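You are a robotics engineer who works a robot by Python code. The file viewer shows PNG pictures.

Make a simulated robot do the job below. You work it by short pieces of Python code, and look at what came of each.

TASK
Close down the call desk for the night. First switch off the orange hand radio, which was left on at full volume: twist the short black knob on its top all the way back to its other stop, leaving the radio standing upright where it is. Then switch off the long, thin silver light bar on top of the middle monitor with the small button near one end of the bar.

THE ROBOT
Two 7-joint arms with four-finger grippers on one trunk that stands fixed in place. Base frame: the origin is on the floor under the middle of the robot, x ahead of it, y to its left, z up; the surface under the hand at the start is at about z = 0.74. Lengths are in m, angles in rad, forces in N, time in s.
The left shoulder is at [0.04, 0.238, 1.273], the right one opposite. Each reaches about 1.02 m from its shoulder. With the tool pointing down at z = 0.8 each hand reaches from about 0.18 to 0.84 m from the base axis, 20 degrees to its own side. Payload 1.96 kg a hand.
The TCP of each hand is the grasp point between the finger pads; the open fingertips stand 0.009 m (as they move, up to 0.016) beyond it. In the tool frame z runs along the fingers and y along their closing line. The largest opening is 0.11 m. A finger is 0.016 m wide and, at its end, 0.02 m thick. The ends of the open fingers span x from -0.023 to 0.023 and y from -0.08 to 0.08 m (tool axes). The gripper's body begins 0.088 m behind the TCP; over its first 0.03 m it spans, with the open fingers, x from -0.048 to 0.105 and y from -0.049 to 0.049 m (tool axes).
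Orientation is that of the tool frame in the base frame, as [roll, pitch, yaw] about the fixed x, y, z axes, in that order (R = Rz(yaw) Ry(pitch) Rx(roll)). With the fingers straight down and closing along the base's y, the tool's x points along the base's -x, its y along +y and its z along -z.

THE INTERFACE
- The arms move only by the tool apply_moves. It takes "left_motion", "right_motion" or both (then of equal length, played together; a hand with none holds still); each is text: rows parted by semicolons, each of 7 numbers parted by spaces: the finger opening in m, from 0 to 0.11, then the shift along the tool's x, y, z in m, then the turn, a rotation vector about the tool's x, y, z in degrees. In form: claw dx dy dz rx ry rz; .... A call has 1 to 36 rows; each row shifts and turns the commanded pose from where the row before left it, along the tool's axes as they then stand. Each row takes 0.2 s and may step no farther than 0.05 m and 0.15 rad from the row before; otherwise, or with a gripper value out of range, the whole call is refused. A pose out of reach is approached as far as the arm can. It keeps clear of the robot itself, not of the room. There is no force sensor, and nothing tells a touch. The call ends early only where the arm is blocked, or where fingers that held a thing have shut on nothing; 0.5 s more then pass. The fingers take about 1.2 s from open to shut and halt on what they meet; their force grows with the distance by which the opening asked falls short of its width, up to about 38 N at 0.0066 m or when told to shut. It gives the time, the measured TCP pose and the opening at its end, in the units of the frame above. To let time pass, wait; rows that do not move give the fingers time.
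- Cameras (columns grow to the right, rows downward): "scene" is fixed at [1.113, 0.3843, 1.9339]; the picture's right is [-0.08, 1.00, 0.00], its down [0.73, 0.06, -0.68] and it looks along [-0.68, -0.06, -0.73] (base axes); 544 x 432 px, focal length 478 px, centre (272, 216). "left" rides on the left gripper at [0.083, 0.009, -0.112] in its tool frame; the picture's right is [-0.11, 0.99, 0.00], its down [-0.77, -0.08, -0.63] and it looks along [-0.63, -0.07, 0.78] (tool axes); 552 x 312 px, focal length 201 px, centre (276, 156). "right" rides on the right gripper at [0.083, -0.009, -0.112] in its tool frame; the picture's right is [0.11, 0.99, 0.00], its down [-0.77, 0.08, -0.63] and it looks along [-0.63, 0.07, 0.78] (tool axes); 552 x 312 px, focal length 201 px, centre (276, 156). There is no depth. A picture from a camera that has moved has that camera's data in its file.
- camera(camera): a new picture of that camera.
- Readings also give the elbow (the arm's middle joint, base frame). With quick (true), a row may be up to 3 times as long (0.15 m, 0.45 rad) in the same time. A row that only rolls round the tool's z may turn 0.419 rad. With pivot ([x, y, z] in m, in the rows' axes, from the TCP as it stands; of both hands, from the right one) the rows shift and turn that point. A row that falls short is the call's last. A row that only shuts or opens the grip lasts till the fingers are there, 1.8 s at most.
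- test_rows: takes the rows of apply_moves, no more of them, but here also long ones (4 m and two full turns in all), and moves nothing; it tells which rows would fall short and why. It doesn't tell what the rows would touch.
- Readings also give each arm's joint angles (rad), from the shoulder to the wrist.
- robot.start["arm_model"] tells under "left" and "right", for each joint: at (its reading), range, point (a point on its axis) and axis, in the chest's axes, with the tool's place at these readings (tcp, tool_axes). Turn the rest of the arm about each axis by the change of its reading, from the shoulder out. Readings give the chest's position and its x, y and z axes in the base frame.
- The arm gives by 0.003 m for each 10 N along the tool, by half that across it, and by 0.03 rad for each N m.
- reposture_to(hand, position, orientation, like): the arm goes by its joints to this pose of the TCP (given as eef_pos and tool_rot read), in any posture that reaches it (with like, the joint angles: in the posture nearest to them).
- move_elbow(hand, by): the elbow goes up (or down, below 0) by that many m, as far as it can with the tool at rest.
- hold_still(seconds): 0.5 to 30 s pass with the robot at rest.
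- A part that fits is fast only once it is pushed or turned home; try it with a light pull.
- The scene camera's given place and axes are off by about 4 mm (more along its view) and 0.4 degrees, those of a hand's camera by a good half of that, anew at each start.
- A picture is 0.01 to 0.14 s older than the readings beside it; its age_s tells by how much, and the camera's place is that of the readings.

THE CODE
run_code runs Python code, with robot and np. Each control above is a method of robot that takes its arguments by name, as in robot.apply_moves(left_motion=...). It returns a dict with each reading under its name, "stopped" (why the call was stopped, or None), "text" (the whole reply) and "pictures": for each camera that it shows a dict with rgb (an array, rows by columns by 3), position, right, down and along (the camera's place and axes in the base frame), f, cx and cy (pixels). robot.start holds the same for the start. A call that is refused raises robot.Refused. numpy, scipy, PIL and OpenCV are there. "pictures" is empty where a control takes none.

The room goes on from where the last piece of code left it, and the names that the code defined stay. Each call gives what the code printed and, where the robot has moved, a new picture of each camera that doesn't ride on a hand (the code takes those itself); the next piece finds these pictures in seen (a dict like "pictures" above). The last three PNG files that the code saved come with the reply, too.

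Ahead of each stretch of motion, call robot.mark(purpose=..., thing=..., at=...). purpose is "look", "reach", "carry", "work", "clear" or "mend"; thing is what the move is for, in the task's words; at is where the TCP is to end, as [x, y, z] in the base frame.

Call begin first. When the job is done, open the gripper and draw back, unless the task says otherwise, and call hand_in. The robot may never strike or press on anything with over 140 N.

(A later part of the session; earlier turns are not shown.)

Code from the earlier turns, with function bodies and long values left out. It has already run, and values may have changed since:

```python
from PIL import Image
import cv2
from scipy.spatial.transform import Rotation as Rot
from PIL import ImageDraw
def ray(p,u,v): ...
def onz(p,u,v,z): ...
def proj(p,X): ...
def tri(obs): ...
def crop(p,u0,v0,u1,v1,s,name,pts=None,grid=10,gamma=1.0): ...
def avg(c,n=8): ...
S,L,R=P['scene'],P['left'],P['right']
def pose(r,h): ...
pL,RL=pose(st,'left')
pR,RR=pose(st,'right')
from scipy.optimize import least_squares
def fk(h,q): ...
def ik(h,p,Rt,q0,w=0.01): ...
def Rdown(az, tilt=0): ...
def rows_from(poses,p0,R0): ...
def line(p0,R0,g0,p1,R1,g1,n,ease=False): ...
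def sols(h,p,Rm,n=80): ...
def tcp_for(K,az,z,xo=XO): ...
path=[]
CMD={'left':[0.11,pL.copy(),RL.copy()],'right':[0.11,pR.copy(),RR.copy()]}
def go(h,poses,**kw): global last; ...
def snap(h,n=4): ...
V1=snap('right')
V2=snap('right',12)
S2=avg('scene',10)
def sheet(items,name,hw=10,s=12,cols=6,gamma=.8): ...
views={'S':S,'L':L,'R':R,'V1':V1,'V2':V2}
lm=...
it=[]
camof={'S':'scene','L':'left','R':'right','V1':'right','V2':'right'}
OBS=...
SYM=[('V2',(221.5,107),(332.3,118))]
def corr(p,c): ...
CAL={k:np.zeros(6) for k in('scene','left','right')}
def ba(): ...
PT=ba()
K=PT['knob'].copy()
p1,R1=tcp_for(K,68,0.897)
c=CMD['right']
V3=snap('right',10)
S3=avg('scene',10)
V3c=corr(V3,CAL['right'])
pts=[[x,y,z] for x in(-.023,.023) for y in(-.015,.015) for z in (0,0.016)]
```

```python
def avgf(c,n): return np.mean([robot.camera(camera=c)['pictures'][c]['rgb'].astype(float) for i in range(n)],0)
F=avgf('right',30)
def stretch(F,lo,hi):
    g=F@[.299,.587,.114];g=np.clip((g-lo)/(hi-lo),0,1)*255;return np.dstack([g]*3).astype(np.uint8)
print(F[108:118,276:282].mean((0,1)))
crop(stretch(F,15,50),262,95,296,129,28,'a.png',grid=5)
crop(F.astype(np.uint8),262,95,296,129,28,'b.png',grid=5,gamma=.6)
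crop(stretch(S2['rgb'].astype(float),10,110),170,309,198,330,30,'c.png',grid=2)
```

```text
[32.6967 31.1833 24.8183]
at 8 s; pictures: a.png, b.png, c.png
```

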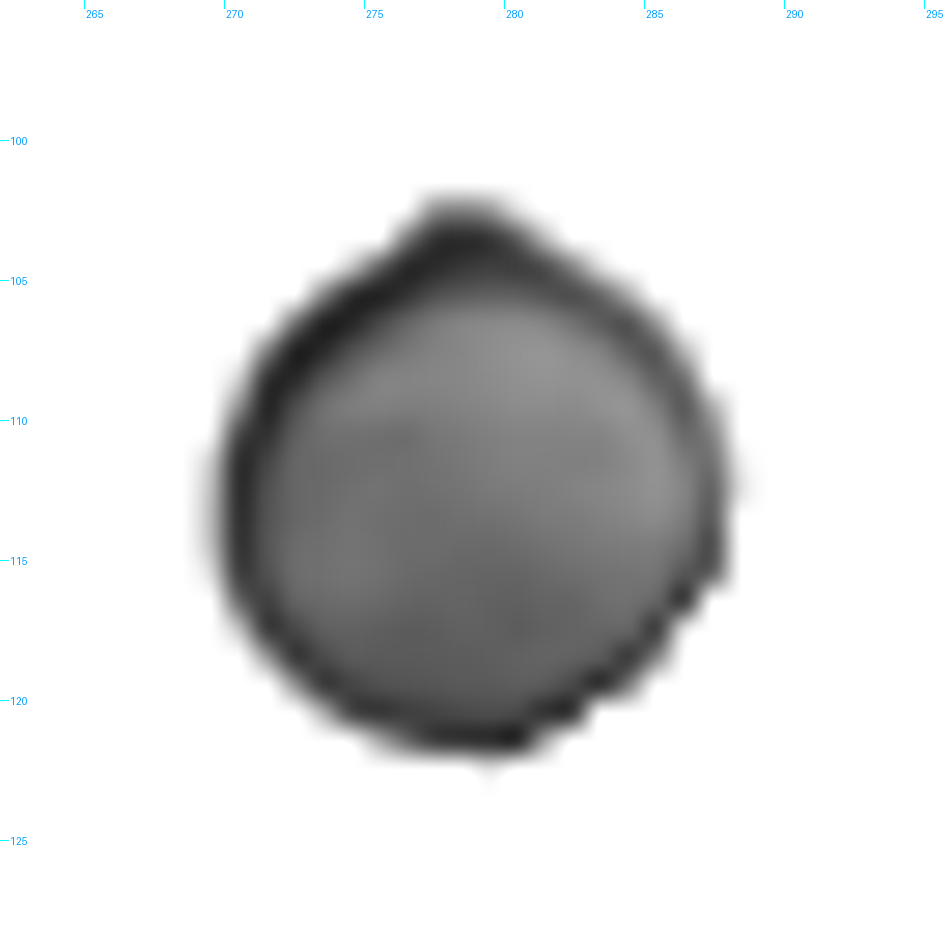

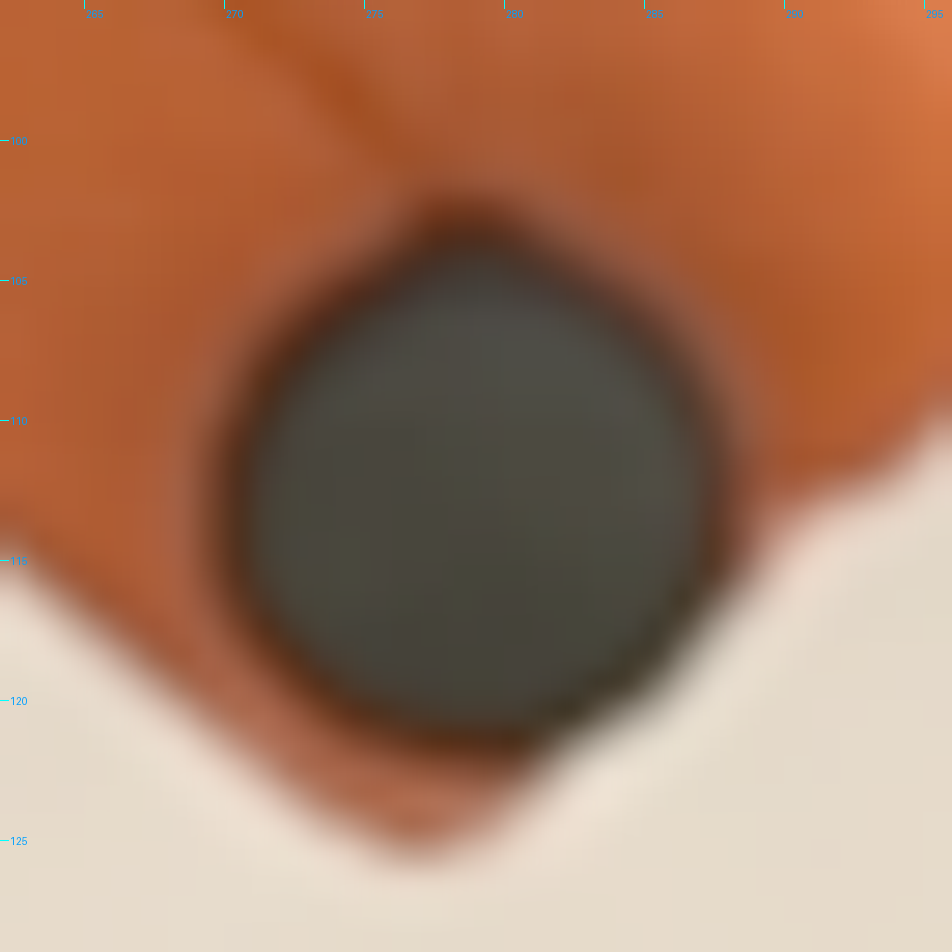

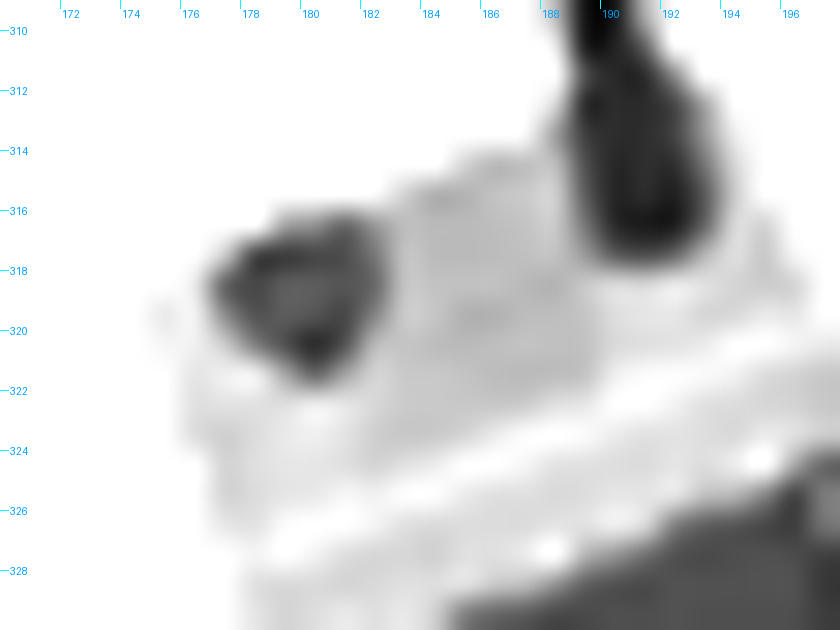

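```python
views['V3']=V3;camof['V3']='right'
OBS['knob'].update({'V3':(278.9,113.0),'V2':(279.5,74.4),'V1':(257.6,49.4),'S':(179.9,318.4),'R':(303.7,37.9)})
OBS['anttop']['V3']=(227.3,148.2);OBS['anttop']['S']=(187.3,298.1)
OBS['antbase']['V3']=(248.6,79.8)
OBS['stem']={'V3':(278.5,105.2),'S':(180.6,321.2)}
import inspect
SYM=[('V2',(221.5,107),(332.3,118)),('V2',(212.3,283.6),(345.3,288.8))]
def ba(ep=.0008,er=.003,quiet=False):
    global EV
    names=list(OBS);vn=[v for v in views if camof[v]!='scene']
    X0=[tri([(views[v],*uv) for v,uv in OBS[k].items()])[0] for k in names]
    def unpack(x):
        C={k:x[6*i:6*i+6] for i,k in enumerate(CAL)};n=18
        E={v:x[n+6*i:n+6*i+6] for i,v in enumerate(vn)};n+=6*len(vn)
        return C,E,x[n:n+3*len(names)].reshape(-1,3),x[n+3*len(names):].reshape(-1,3)
    def f(x):
        C,E,X,Y=unpack(x);W={v:corr(views[v],C[camof[v]]+E.get(v,0)) for v in views};o=[]
        for k,Xi in zip(names,X):
            for v,uv in OBS[k].items(): o+=list((proj(W[v],Xi)-uv)/0.4)
        for i,((v,a,b),y) in enumerate(zip(SYM,Y)):
            p=corr(views[v],C[camof[v]])
            o+=list((proj(p,p['tcp']+p['R']@(y*[1,-1,1]))-a)/.6)+list((proj(p,p['tcp']+p['R']@y)-b)/.6)
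            o.append((y[0]-.021)/(.002 if a[1]<200 else .015))
        o+=list(C['scene']/[.004,.004,.006,.006,.006,.006])
        for k in('left','right'):o+=list(C[k]/[.002,.002,.003,.004,.004,.004])
        for v in vn:o+=list(E[v]/[ep,ep,ep,er,er,er])
        return np.array(o)
    x0=np.r_[np.zeros(18+6*len(vn)),np.ravel(X0),np.tile([.02,.03,-.02],len(SYM))]
    s=least_squares(f,x0,x_scale=1e-3,loss='soft_l1',f_scale=2);C,E,X,Y=unpack(s.x);EV=E
    sd=unpack(np.sqrt(np.diag(np.linalg.pinv(s.jac.T@s.jac))))
    for k in C: CAL[k]=C[k];print(k,C[k]*1000,sd[0][k]*1000)
    W={v:corr(views[v],C[camof[v]]+E.get(v,0)) for v in views}
    for k,Xi,e in zip(names,X,sd[2]):print(k,Xi,np.round(e*1000,1),[list(np.round(proj(W[v],Xi)-uv,1).tolist()) for v,uv in OBS[k].items()])
    for v in E:print(v,np.round(E[v]*1000,1))
    print('sym',Y);return dict(zip(names,X))
PT=ba()
V3c=corr(V3,CAL['right'])
def rect(p,x,name,y0=-.05,y1=.05,z0=-.05,z1=.025,res=.0001):
    ys=np.arange(y0,y1,res);zs=np.arange(z0,z1,res);Y,Z=np.meshgrid(ys,zs)
    X=p['tcp']+np.stack([np.full_like(Y,x),Y,Z],-1)@p['R'].T-p['position']
    d=X@p['along'];u=p['cx']+p['f']*(X@p['right'])/d-.5;v=p['cy']+p['f']*(X@p['down'])/d-.5
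    im=Image.fromarray(cv2.remap(p['rgb'],u.astype('f4'),v.astype('f4'),cv2.INTER_CUBIC));dr=ImageDraw.Draw(im)
    for y in np.arange(-.05,.051,.01):dr.line([((y-y0)/res,0),((y-y0)/res,len(zs))],fill=(0,200,255));dr.text(((y-y0)/res+2,2),'%d'%round(y*1000),fill=(0,0,255))
    for z in np.arange(-.05,.026,.01):dr.line([(0,(z-z0)/res),(len(ys),(z-z0)/res)],fill=(0,200,255));dr.text((2,(z-z0)/res+2),'%d'%round(z*1000),fill=(0,0,255))
    im.save(name)
rect(V3c,.0225,'a.png');rect(V3c,-.0075,'b.png')
for k in('knob','antbase','anttop','stem'):print(k,V3['R'].T@(PT[k]-V3['tcp']))
```

```text
scene [-1.391   2.9434  1.2768 -3.7739 -2.6534  1.9625] [2.5175 3.2702 3.9586 2.6645 2.4215 3.2454]
left [-0.0361 -0.2886 -0.7483  1.1718 -0.0596 -0.4751] [1.7515 1.8421 2.5082 3.0825 3.2339 3.1336]
right [ 2.8493  0.0487 -1.4657 -0.7054  1.1176 -0.8567] [0.4948 1.5044 1.9789 2.3888 2.3926 2.4794]
kbA [0.5296 0.4371 0.7521] [1.7 1.8 5. ] [[-0.0, 0.2], [-0.2, 0.1], [0.5, -0.2]]
paper [0.0679 0.5216 0.7511] [4.3 3.  5.3] [[0.0, 0.1], [-0.0, 0.1]]
kbLED [0.6108 0.565  0.7675] [1.9 2.3 5.3] [[-0.0, -0.0], [0.1, -0.2], [-0.2, 0.3]]
red [0.5209 0.3186 0.7634] [1.5 1.5 4.6] [[-0.0, 0.0], [0.0, -0.0], [0.0, 0.0]]
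kbB [0.2797 0.8103 0.7539] [3.5 4.2 6.6] [[0.0, -0.1], [-0.1, -0.0]]
bolt [-0.0469 -0.1136  0.1842] [25.1 11.  40.6] [[-0.0, -0.0], [-0.0, 0.1], [0.1, -0.1]]
knob [0.5042 0.0943 0.874 ] [0.8 1.  3.1] [[-0.0, -0.0], [-0.2, 0.0], [-0.1, 0.1], [-0.1, -0.0], [0.1, -0.0]]
anttop [0.4889 0.1198 0.9447] [0.8 1.  2.6] [[0.0, 0.3], [-0.2, -0.1], [-0.1, 0.1], [-0.1, -0.1], [0.0, 0.1]]
antbase [0.4888 0.1202 0.8633] [0.9 1.  3.5] [[0.2, -0.0], [0.0, 0.2], [0.1, -0.0], [-0.0, 0.3], [-0.0, -0.1]]
c1 [0.4975 0.0753 0.86  ] [1.  1.2 3.6] [[-0.1, -0.1], [0.1, -0.2], [-0.1, 0.0]]
c2 [0.47   0.1211 0.8592] [1.1 1.1 4.1] [[-0.6, -0.5], [0.1, -0.5], [0.2, -0.4]]
c3 [0.4969 0.1378 0.8614] [0.9 1.  3.7] [[0.0, -0.0], [0.0, -0.0], [0.0, -0.0]]
c4 [0.5247 0.0925 0.8633] [0.9 1.2 3.5] [[0.5, 0.4], [0.1, 0.3], [-0.1, 0.3]]
button [0.6671 0.6031 1.235 ] [1.9 2.2 2.7] [[-0.1, 0.0], [0.1, 0.1]]
be1 [0.7125 0.5255 1.2346] [1.8 1.9 2.6] [[0.2, -0.0], [-0.3, -0.1]]
be2 [0.7289 0.5354 1.236 ] [1.9 1.9 2.7] [[-0.1, 0.0], [0.2, 0.1]]
mic [0.8851 0.3966 0.9777] [3.5 2.5 5.1] [[-0.0, 0.1], [0.0, -0.1]]
m1 [ 0.9632 -0.0596  1.1589] [4.7 2.2 4.3] [[0.0, -0.1], [-0.0, 0.1]]
stem [0.5038 0.0939 0.8597] [0.9 1.5 3.8] [[0.0, -0.0], [-0.1, -0.0]]
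L [-0.  -0.  -0.1  0.7 -0.  -0.3]
R [-0.   0.  -0.1  0.1  0.3 -0.3]
V1 [-0.1  0.1 -0.  -1.1 -0.1 -0.9]
V2 [-0.6  0.1  0.2 -0.7 -1.3  1. ]
V3 [ 0.7 -0.2 -0.2  1.3  1.2  0.2]
sym [[ 0.0207  0.0381  0.0124]
 [ 0.0181  0.0195 -0.0913]]
knob [ 0.0147 -0.0001  0.0228]
antbase [ 0.033  -0.024   0.0335]
anttop [ 0.0325 -0.0241 -0.0479]
stem [ 0.0142 -0.0002  0.0371]
at 8 s; pictures: a.png, b.png
```

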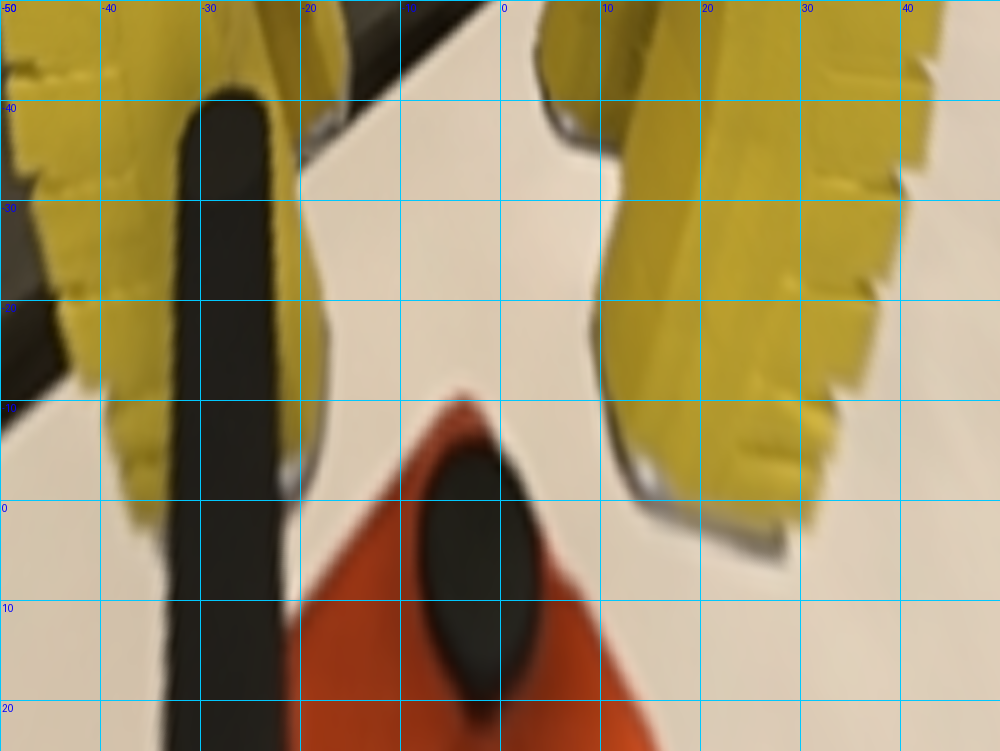

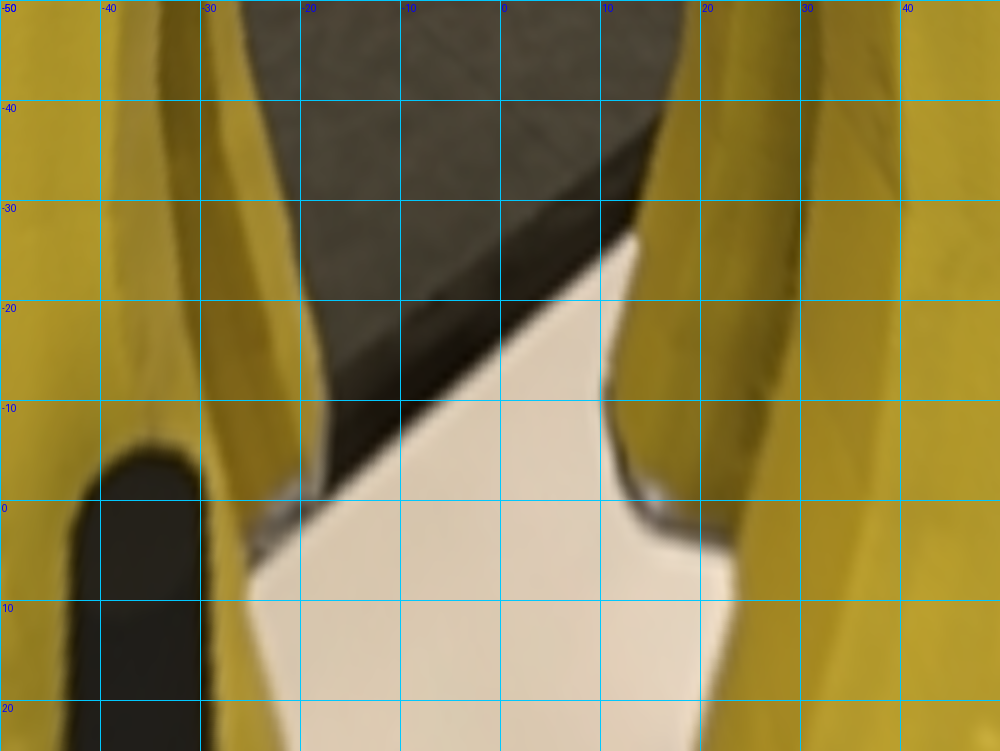

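```python
for n,p in views.items():
    if 'tcp' in p: print(n,p['R'].T@(p['position']-p['tcp']),p['R'].T@p['right'],p['R'].T@p['along'])
r=robot.camera(camera='right');print(r['text'],r['taken'],{k:v for k,v in r['pictures']['right'].items() if k!='rgb'})
print({k:v for k,v in V3.items() if k!='rgb'})
```

```text
L [ 0.0813  0.0097 -0.1121] [-0.1068  0.9943 -0.0032] [-0.6251 -0.0647  0.778 ]
R [ 0.0838 -0.0092 -0.1119] [ 0.1065  0.9944 -0.0007] [-0.6255  0.0675  0.7772]
V1 [ 0.0833 -0.0098 -0.1132] [0.1067 0.9942 0.0007] [-0.6253  0.0665  0.7775]
V2 [ 0.0827 -0.0111 -0.1115] [ 0.106   0.9944 -0.0013] [-0.6273  0.068   0.7758]
V3 [ 0.0813 -0.0133 -0.1117] [ 0.1038  0.9946 -0.0006] [-0.6263  0.0658  0.7769]
taken  {'position': array([0.5174, 0.1612, 1.0083]), 'right': array([ 0.9622, -0.2723, -0.0043]), 'down': array([-0.2084, -0.7467,  0.6317]), 'along': array([-0.1753, -0.6069, -0.7753]), 'f': 200.8, 'cx': 276.0, 'cy': 156.0, 'age_s': 0.046}
{'position': array([0.5174, 0.1612, 1.0083]), 'right': array([ 0.9622, -0.2723, -0.0043]), 'down': array([-0.2084, -0.7467,  0.6317]), 'along': array([-0.1753, -0.6069, -0.7753]), 'f': 200.8, 'cx': 276.0, 'cy': 156.0, 'age_s': 0.046, 'tcp': array([0.499 , 0.0807, 0.8968]), 'R': array([[ 0.3707,  0.9287, -0.0054],
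       [ 0.9287, -0.3707, -0.0011],
       [-0.003 , -0.0046, -1.    ]]), 'gap': 0.0321}
at 8 s; pictures: none, as the robot has not moved
```

```python
r0=last
r=robot.hold_still(seconds=0.5);last=r
print(r['text'])
for x in(r0,r):
    a,b,_=fk('right',x['right_joint angles']);print(a,pose(x,'right')[0],x['right_tool_rot'],x['right_joint angles'])
V3b=snap('right',10);print({k:v for k,v in V3b.items() if k!='rgb'})
def shift(a,b,box):
    u0,v0,u1,v1=box;g=lambda p:cv2.cvtColor(p['rgb'],cv2.COLOR_RGB2GRAY)[v0:v1,u0:u1].astype('f4')
    return cv2.findTransformECC(g(a),g(b),np.eye(2,3,dtype='f4'),cv2.MOTION_TRANSLATION)[1][:,2]
print(shift(V3,V3b,(220,20,310,108)))
```

```text
time: 9.0
left_eef_pos: [0.4684, 0.4889, 1.4954]
left_tool_rot: [-3.14, 0.003, -2.7]
left_finger_gap: 0.11
left_joint angles: [2.361, -0.171, 1.536, 1.29, -0.119, 2.463, 1.363]
left_elbow: [0.3499, 0.1947, 1.5838]
right_eef_pos: [0.499, 0.0807, 0.8967]
right_tool_rot: [-3.137, 0.003, 1.191]
right_finger_gap: 0.0321
right_joint angles: [1.518, 0.082, -1.908, 1.681, -2.084, 1.471, 0.005]
right_elbow: [0.4829, -0.2425, 1.2391]
chest position: [0.0001, -0.0008, 1.2736]
chest axes: [[1.0, 0.0, 0.0], [0.0, 1.0, 0.0], [0.0, 0.0, 1.0]]
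[0.4977 0.08   0.8962] [0.499  0.0807 0.8968] [-3.137, 0.003, 1.191] [1.518, 0.082, -1.908, 1.679, -2.084, 1.471, 0.005]
[0.4968 0.0801 0.8963] [0.499  0.0807 0.8967] [-3.137, 0.003, 1.191] [1.518, 0.082, -1.908, 1.681, -2.084, 1.471, 0.005]
{'position': array([0.5173, 0.1612, 1.0082]), 'right': array([ 0.9622, -0.2721, -0.0041]), 'down': array([-0.2084, -0.7467,  0.6316]), 'along': array([-0.175 , -0.6069, -0.7754]), 'f': 200.8, 'cx': 276.0, 'cy': 156.0, 'age_s': 0.024, 'tcp': array([0.499 , 0.0807, 0.8967]), 'R': array([[ 0.3707,  0.9287, -0.0054],
       [ 0.9287, -0.3707, -0.0011],
       [-0.003 , -0.0046, -1.    ]]), 'gap': 0.0321}
[0.0505 0.3797]
at 9 s; pictures: scene
```

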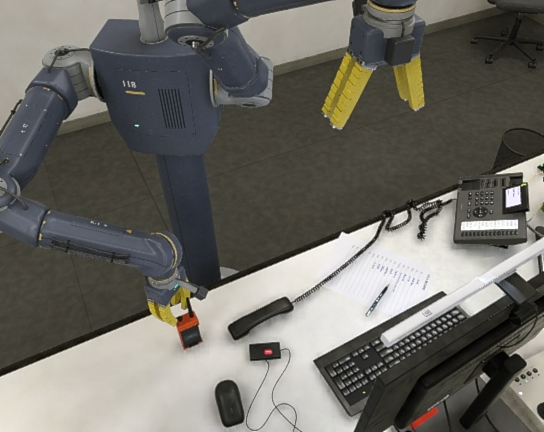

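```python
def mount(h):
    s=1 if h=='right' else -1
    r_=np.array([.1066*s,.9943,0]);a=np.array([-.6256,.067*s,.7772]);r_/=np.linalg.norm(r_);a-=r_*(a@r_);a/=np.linalg.norm(a)
    return np.array([.083,-.009*s,-.112]),np.c_[r_,np.cross(a,r_),a]
def fuse(p,h,cmd=None):
    if p.get('fused'):return p
    t,A=mount(h);Rc=np.c_[p['right'],p['down'],p['along']]@A.T
    Rm=Rot.from_matrix([Rc,p['R']]).mean().as_matrix()
    ps=[p['tcp'],p['position']-Rm@t]+([cmd] if cmd is not None else [])
    p['tcp']=np.mean(ps,0);p['R']=Rm;p['position']=p['tcp']+Rm@t;p['right'],p['down'],p['along']=(Rm@A).T;p['fused']=True
    return p
fuse(L,'left');fuse(R,'right');fuse(V1,'right',path[21][1]);fuse(V2,'right',path[-1][1]);fuse(V3,'right',p1)
def snap(h,n=6):
    p=avg(h,n);p['tcp'],p['R']=pose(last,h);p['gap']=last[h+'_finger_gap'];return fuse(p,h,CMD[h][1])
SYM=[('V2',(221.5,107),(332.3,118)),('V2',(212.3,283.6),(345.3,288.8)),('V2',(216.5,108.7),(336.5,120.7))]
PT=ba(.0007,.002)
def intool(v,X):
    h=camof[v];a=corr(views[v],CAL[h]+EV[v]);b=corr(views[v],CAL[h])
    c=np.c_[a['right'],a['down'],a['along']].T@(X-a['position'])
    return b['R'].T@(b['position']+np.c_[b['right'],b['down'],b['along']]@c-b['tcp'])
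for k in('knob','antbase','anttop','stem','c3','c4'):print(k,intool('V3',PT[k]))
rect(corr(V3,CAL['right']),.0225,'a.png')
rect(corr(R,CAL['right']),.0225,'b.png',y0=-.09,y1=.09,res=.00013)
```

```text
scene [-1.3923  1.744   1.4701 -5.2592 -2.6421  1.2192] [2.4469 3.1223 3.8941 2.5018 2.3032 3.0929]
left [ 0.4212 -0.2089 -0.4925  0.7862  1.0477  0.257 ] [1.7393 1.8092 2.4633 2.8272 3.0955 2.9504]
right [ 0.8895 -0.1146 -1.3537 -0.8775  2.0818 -0.1863] [0.4019 1.4646 1.9326 2.1102 2.1295 2.2309]
kbA [0.5303 0.4375 0.7519] [1.6 1.7 4.8] [[-0.0, 0.2], [-0.2, 0.1], [0.5, -0.2]]
paper [0.0673 0.522  0.7483] [4.1 2.9 5.1] [[0.0, 0.2], [-0.0, 0.2]]
kbLED [0.6114 0.5654 0.7677] [1.7 2.1 5. ] [[-0.0, -0.0], [0.1, -0.2], [-0.2, 0.3]]
red [0.5215 0.3189 0.7631] [1.4 1.4 4.4] [[-0.0, 0.0], [0.0, -0.0], [0.0, 0.0]]
kbB [0.2804 0.8104 0.7545] [3.1 4.  6.1] [[0.1, -0.2], [-0.2, -0.1]]
bolt [-0.0552 -0.1179  0.1673] [23.5 10.3 38.4] [[-0.1, 0.0], [-0.1, 0.0], [0.0, -0.1]]
knob [0.5048 0.0945 0.8736] [0.6 0.9 2.9] [[-0.0, -0.1], [-0.1, 0.1], [0.0, 0.1], [-0.0, -0.0], [0.0, -0.0]]
anttop [0.4894 0.1201 0.9444] [0.6 0.8 2.5] [[0.1, 0.2], [-0.1, -0.1], [-0.0, 0.2], [-0.0, -0.2], [0.0, 0.1]]
antbase [0.4893 0.1204 0.8626] [0.7 0.8 3.3] [[0.2, -0.0], [0.1, 0.2], [0.1, -0.0], [-0.0, 0.3], [-0.0, -0.1]]
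c1 [0.4981 0.0756 0.8595] [0.8 1.  3.5] [[-0.1, -0.1], [0.1, -0.2], [-0.2, 0.0]]
c2 [0.4705 0.1213 0.8585] [1. 1. 4.] [[-0.6, -0.5], [0.2, -0.5], [0.2, -0.4]]
c3 [0.4973 0.1381 0.8607] [0.8 0.9 3.6] [[0.0, -0.0], [0.0, -0.0], [-0.0, -0.0]]
c4 [0.5252 0.0926 0.8626] [0.7 1.  3.4] [[0.5, 0.4], [0.1, 0.3], [-0.1, 0.3]]
button [0.667  0.6032 1.2353] [1.8 2.1 2.6] [[-0.1, 0.0], [0.1, 0.1]]
be1 [0.7124 0.5256 1.2348] [1.7 1.8 2.6] [[0.2, -0.0], [-0.3, -0.1]]
be2 [0.7288 0.5355 1.2363] [1.8 1.8 2.6] [[-0.1, 0.0], [0.2, 0.1]]
mic [0.8862 0.3968 0.9772] [3.3 2.3 4.9] [[-0.0, 0.1], [0.0, -0.1]]
m1 [ 0.9641 -0.0602  1.1584] [4.5 2.  4.2] [[0.0, -0.1], [-0.0, 0.1]]
stem [0.5045 0.0941 0.8593] [0.8 1.4 3.6] [[0.0, -0.0], [-0.1, -0.0]]
L [ 0.1 -0.  -0.   0.2  0.3  0.1]
R [ 0.2  0.  -0.   0.1  0.8  0.4]
V1 [ 0.3  0.2  0.  -0.7  0.7 -0.6]
V2 [-0.1 -0.1  0.1 -0.1 -0.5  0.6]
V3 [ 0.2 -0.1 -0.2  0.5  0.2 -0. ]
sym [[ 0.0216  0.0378  0.0114]
 [ 0.0201  0.019  -0.0921]
 [ 0.021   0.0406  0.0093]]
knob [0.0155 0.0016 0.0231]
antbase [ 0.0337 -0.0224  0.0342]
anttop [ 0.0332 -0.0225 -0.0476]
stem [0.015  0.0015 0.0375]
c3 [ 0.0531 -0.0215  0.0361]
c4 [0.0213 0.0213 0.034 ]
at 9 s; pictures: a.png, b.png
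```

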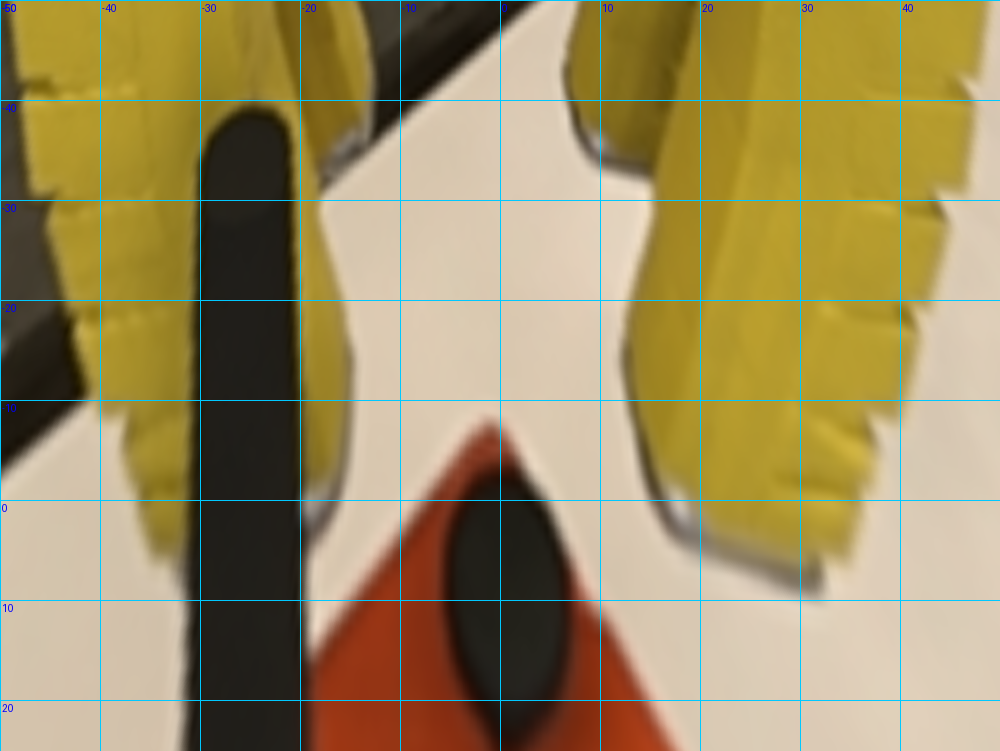

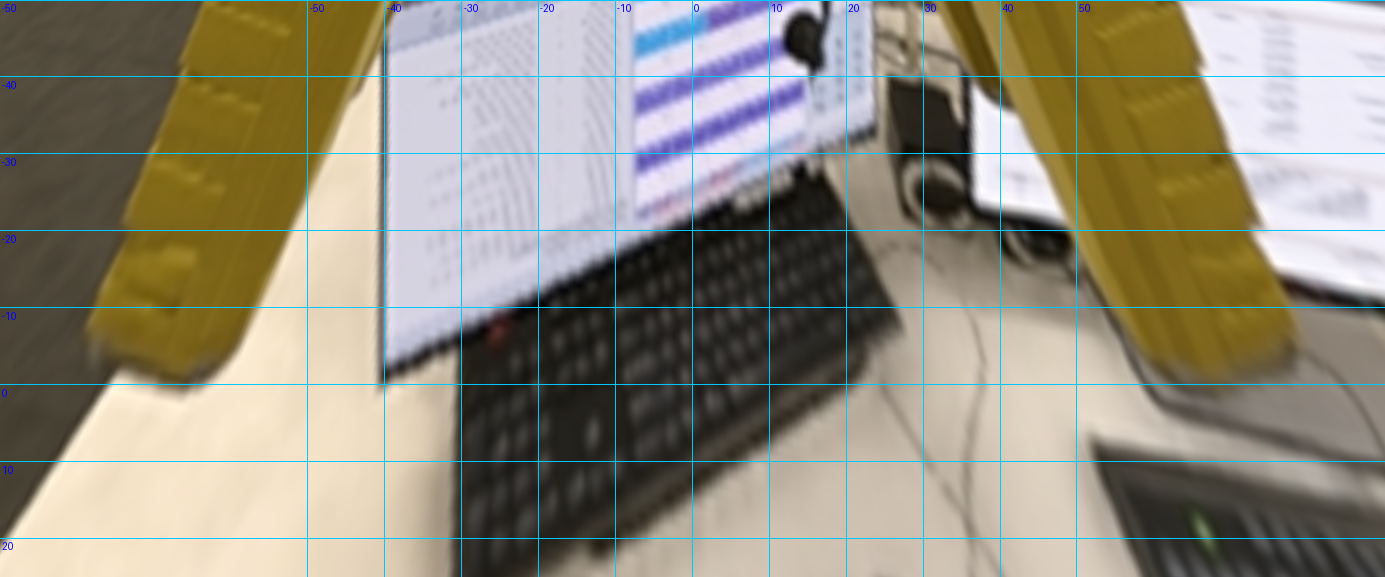

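```python
OBS['b3']={'S':(203.2,341.5),'V1':(240.2,28.7),'V2':(265.8,19.7),'V3':(260.8,26.3)}
OBS['b4']={'S':(184.3,350.2),'V1':(267.5,24.7),'V2':(291.7,47.3),'V3':(295.2,62)}
import io,contextlib
with contextlib.redirect_stdout(io.StringIO()): PT=ba(.0007,.002)
for k in('knob','antbase','b3','b4'):print(k,PT[k],intool('V3',PT[k]))
K=np.array([.5056,.0944,.8736]);ZG=0.878
p1,R1=tcp_for(K,68,ZG)
c=CMD['right']
robot.mark(purpose='reach',thing='short black knob on the orange hand radio',at=p1.tolist())
ps=line(c[1],c[2],.022,p1,R1,0.022,4,True)
r=go('right',ps);V4=snap('right',10);S4=avg('scene',10)
V4c=corr(V4,CAL['right'])
crop(V4,205,50,335,180,8,'a.png',[proj(V4c,PT[k]) for k in('knob','antbase','anttop','c1','c2','c3','c4','b4')],gamma=.7)
crop(S4,145,280,215,355,12,'b.png')
```

```text
knob [0.5048 0.0945 0.8732] [0.0153 0.0016 0.0236]
antbase [0.4892 0.1204 0.862 ] [ 0.0336 -0.0225  0.0349]
b3 [0.4974 0.1389 0.7465] [ 0.0541 -0.0214  0.1503]
b4 [0.5264 0.0919 0.7444] [0.0213 0.023  0.1523]
t 10.1 stopped None pos [0.4992 0.0817 0.8778] err mm [-0.7809  1.2078 -0.2   ] rot err deg [-0.0614  0.3082  0.2389] gap 0.0231 q [1.491, 0.077, -1.923, 1.656, -2.1, 1.45, 0.005]
at 10 s; pictures: scene, a.png, b.png
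```

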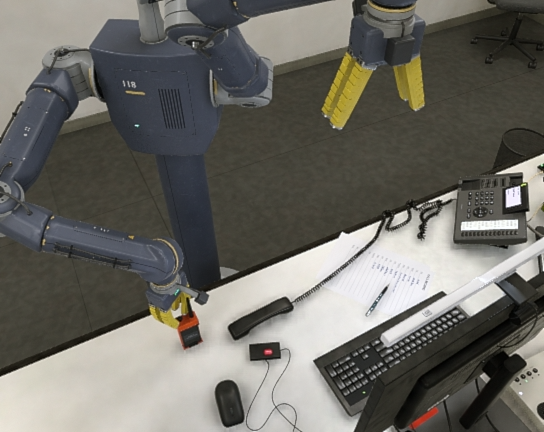

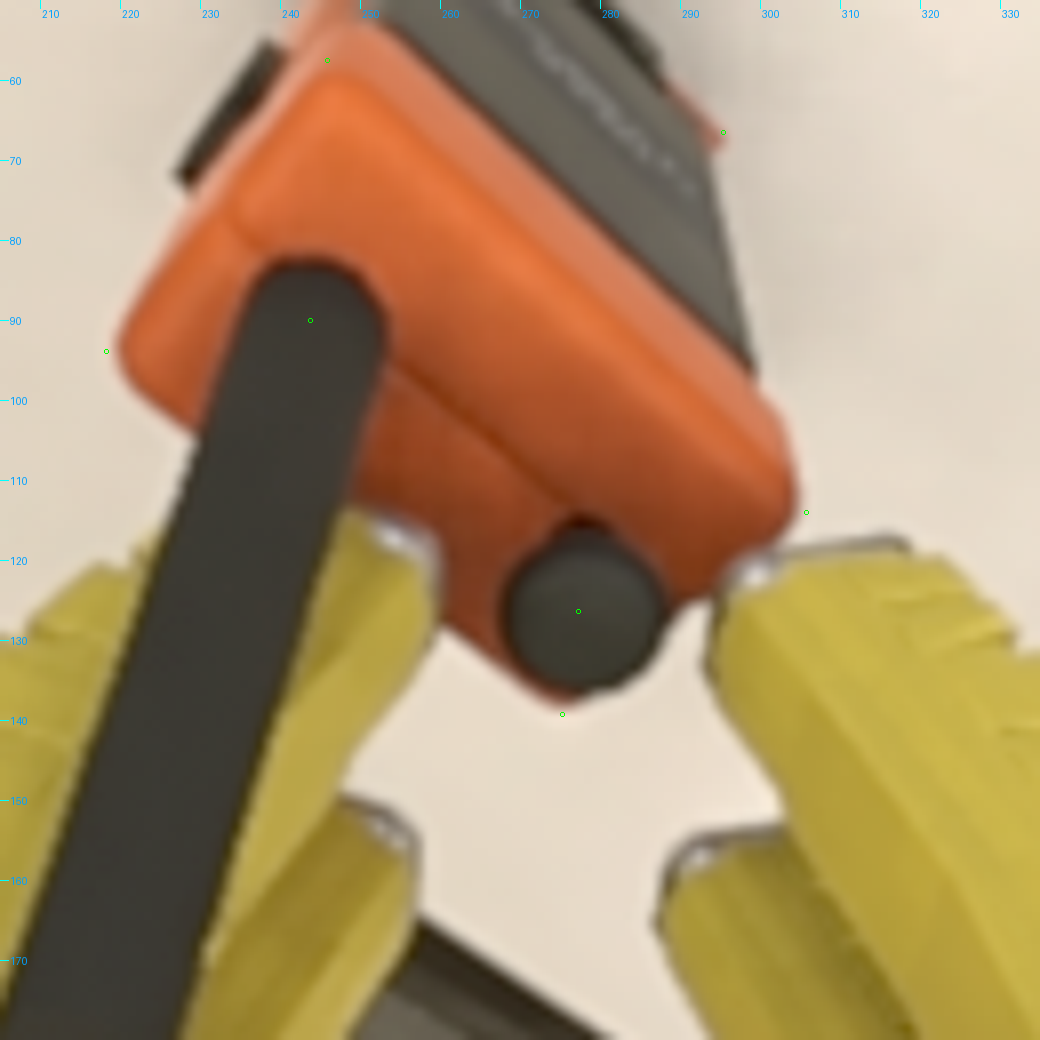

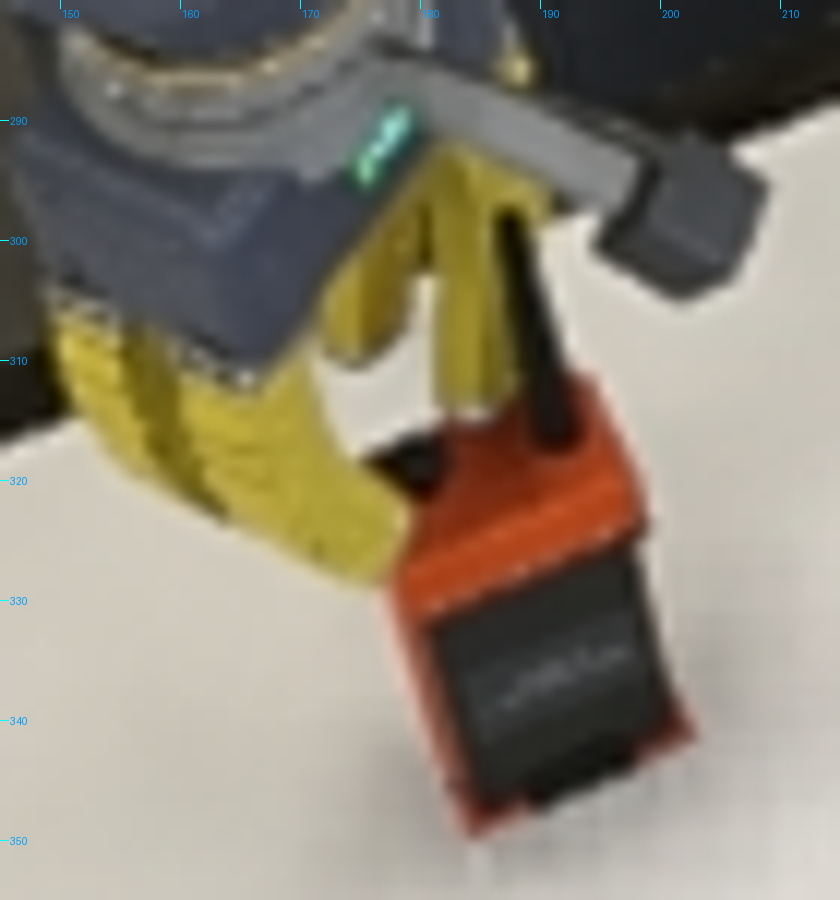

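```python
ZG=0.876;K=np.array([.5059,.0943,.8736])
p1,R1=tcp_for(K,68,ZG)
robot.mark(purpose='work',thing='short black knob on the orange hand radio',at=tcp_for(K,174,ZG)[0].tolist())
r=go('right',[(0.022,p1,R1),(0.009,p1,R1)]);V5=snap('right',10)
print(shift(V4,V5,(250,25,310,108)))
crop(V5,205,20,335,180,7,'a.png',gamma=.7)
```

```text
t 11.7 stopped None pos [0.4988 0.081  0.8774] err mm [-1.4809  0.6078  1.4   ] rot err deg [0.0022 0.1592 0.2392] gap 0.0133 q [1.489, 0.077, -1.923, 1.656, -2.101, 1.449, 0.007]
[-0.794   0.5082]
at 12 s; pictures: scene, a.png
```

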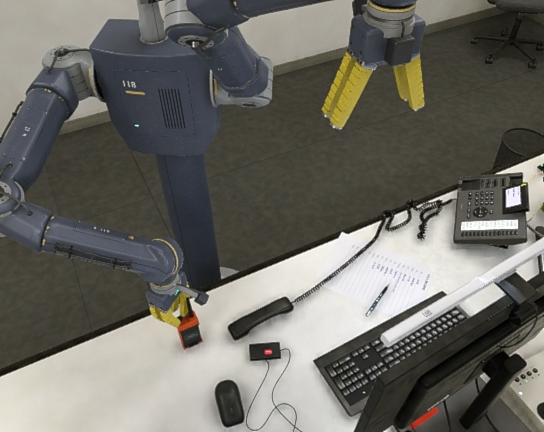

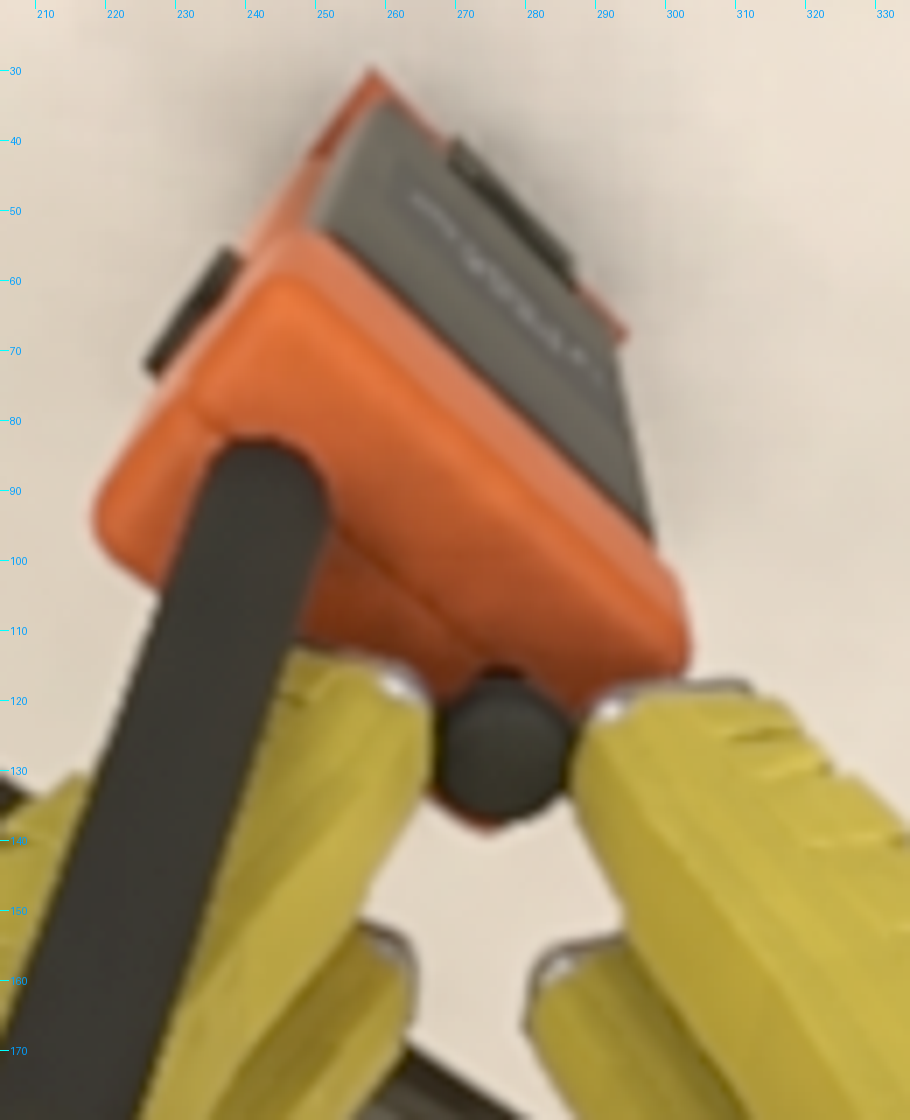

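```python
AZ=68
def arc(a0,a1,g,z=None,step=8.4):
    n=int(np.ceil(abs(a1-a0)/step));return [(g,*tcp_for(K,a0+(a1-a0)*i/n,ZG if z is None else z)) for i in range(1,n+1)]
HIST=[]
def look():
    v=snap('right',8);s=avg('scene',8);HIST.append((AZ,v,s))
    vc=corr(v,CAL['right']);ks=('knob','antbase','anttop','c1','c2','c3','c4','b3','b4')
    crop(v,195,10,365,190,6,'a.png',[proj(vc,PT[k]) for k in ks],gamma=.7)
    crop(s,150,280,220,360,12,'b.png',[proj(corr(s,CAL['scene']),PT[k]) for k in ks])
    return v,s
r=go('right',arc(AZ,84,.009));AZ=84
v,s=look()
```

```text
t 12.6 stopped None pos [0.5035 0.0814 0.8766] err mm [-0.8321  2.0178  0.6   ] rot err deg [0.1803 0.0731 0.2249] gap 0.0136 q [1.515, 0.07, -1.957, 1.648, -2.059, 1.401, -0.264]
at 13 s; pictures: scene, a.png, b.png
```

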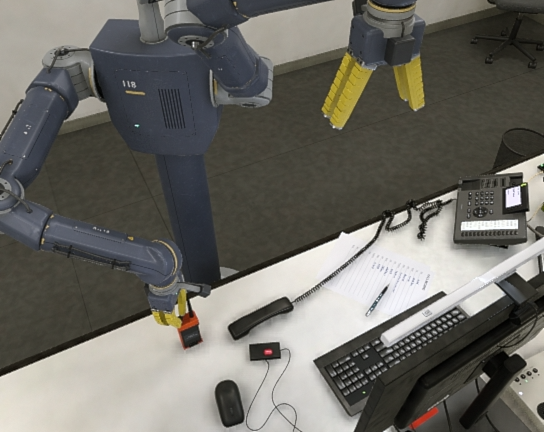

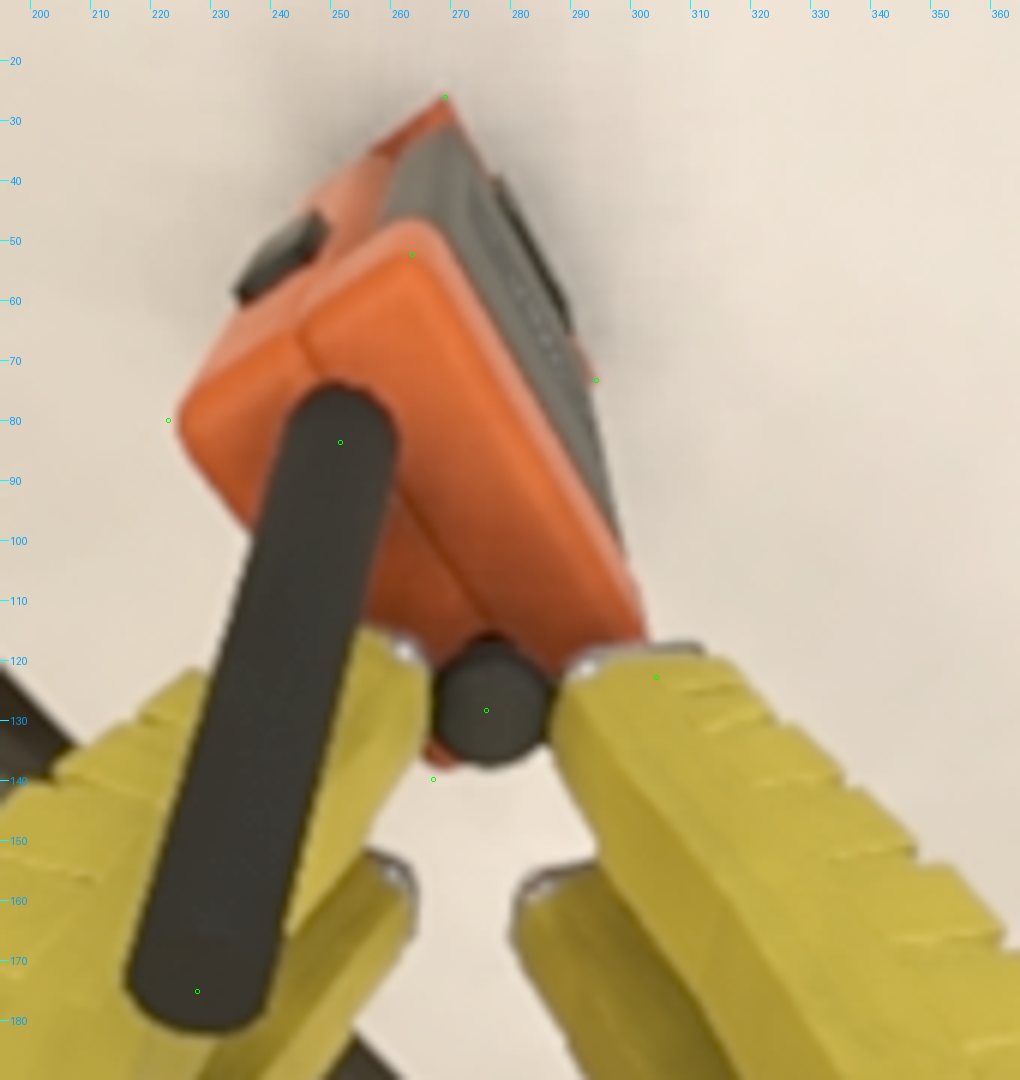

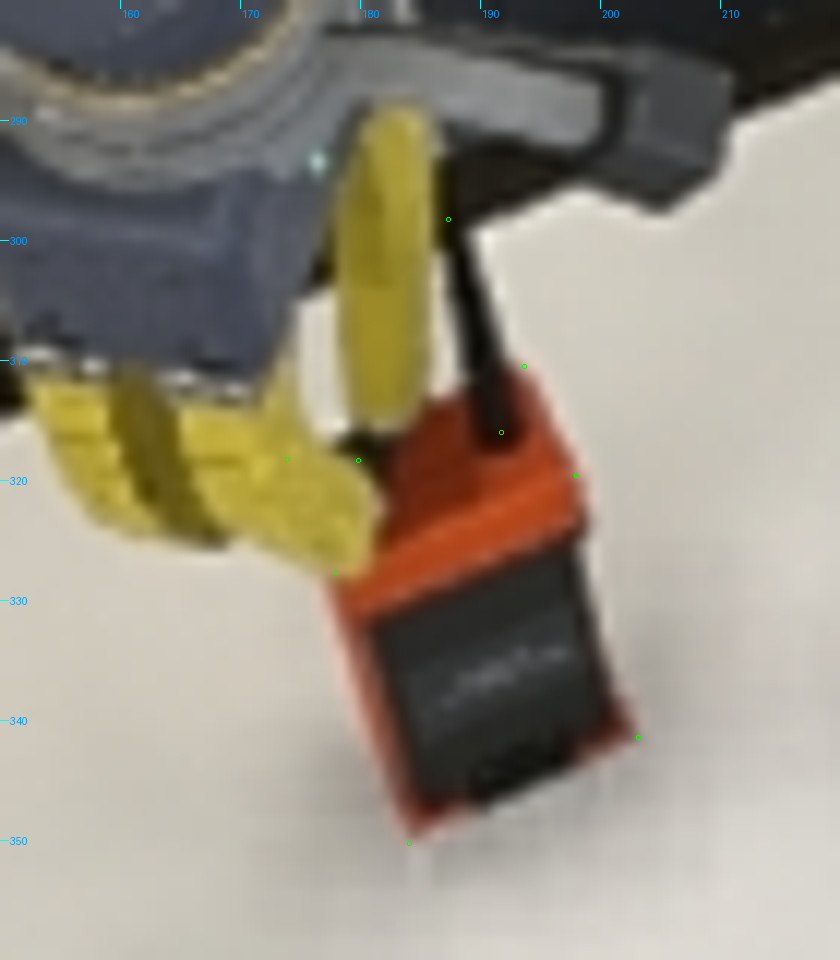

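```python
from scipy.ndimage import map_coordinates,gaussian_filter
def radio_yaw(v):
    vc=corr(v,CAL['right']);red=gaussian_filter(v['rgb'][...,0].astype(float),.7);dark=np.clip((75-red)/30,0,1)
    kn=PT['knob'];best=[]
    for d in np.arange(-35,35.01,.25):
        Rz=Rot.from_euler('z',d,degrees=True).as_matrix();sc=0
        for t in np.linspace(.25,.97,14):
            X=kn+Rz@(PT['antbase']*(1-t)+PT['anttop']*t-kn);u,w=proj(vc,X)
            rad=(.0058*(1-t)+.0035*t)*200.8/((X-vc['position'])@vc['along'])
            o=np.linspace(-1.2,1.2,21);sc+=(map_coordinates(dark,[np.full(21,w-.5),u-.5+o*rad],order=1)*(1.5-o*o)).sum()
        best.append((sc,d))
    return max(best)[1]
print(radio_yaw(V4),radio_yaw(V5),radio_yaw(v))
TURN=16
for a in (109,134,154,174):
    r=go('right',arc(AZ,a,.009));TURN+=a-AZ;AZ=a
    v,s=look();d=radio_yaw(v);print('turned',TURN,'radio yaw',d)
    if abs(d)>4 or r['stopped'] or r['right_finger_gap']<.0115:break
```

```text
-1.25 -0.5 0.0
t 13.6 stopped None pos [0.5097 0.0805 0.878 ] err mm [-1.0835  0.3828  2.    ] rot err deg [0.2761 0.253  0.2635] gap 0.0136 q [1.55, 0.056, -2.004, 1.627, -1.991, 1.337, -0.698]
turned 41 radio yaw 0.0
t 14.5 stopped None pos [0.5146 0.0836 0.876 ] err mm [-1.7199  0.0901  0.    ] rot err deg [0.2294 0.175  0.1866] gap 0.0135 q [1.58, 0.028, -2.047, 1.602, -1.934, 1.286, -1.127]
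turned 66 radio yaw 2.25
t 15.5 stopped None pos [0.5186 0.0881 0.8762] err mm [-0.7819  0.3756  0.2   ] rot err deg [ 0.2113 -0.1669 -0.0461] gap 0.0136 q [1.599, 0.009, -2.075, 1.587, -1.894, 1.248, -1.466]
turned 86 radio yaw 1.5
t 16.5 stopped None pos [0.5202 0.0924 0.8765] err mm [-0.6178 -0.3321  0.5   ] rot err deg [0.1196 0.2759 0.4654] gap 0.0136 q [1.616, -0.016, -2.103, 1.566, -1.848, 1.222, -1.829]
turned 106 radio yaw 11.0
at 16 s; pictures: scene, a.png, b.png
```

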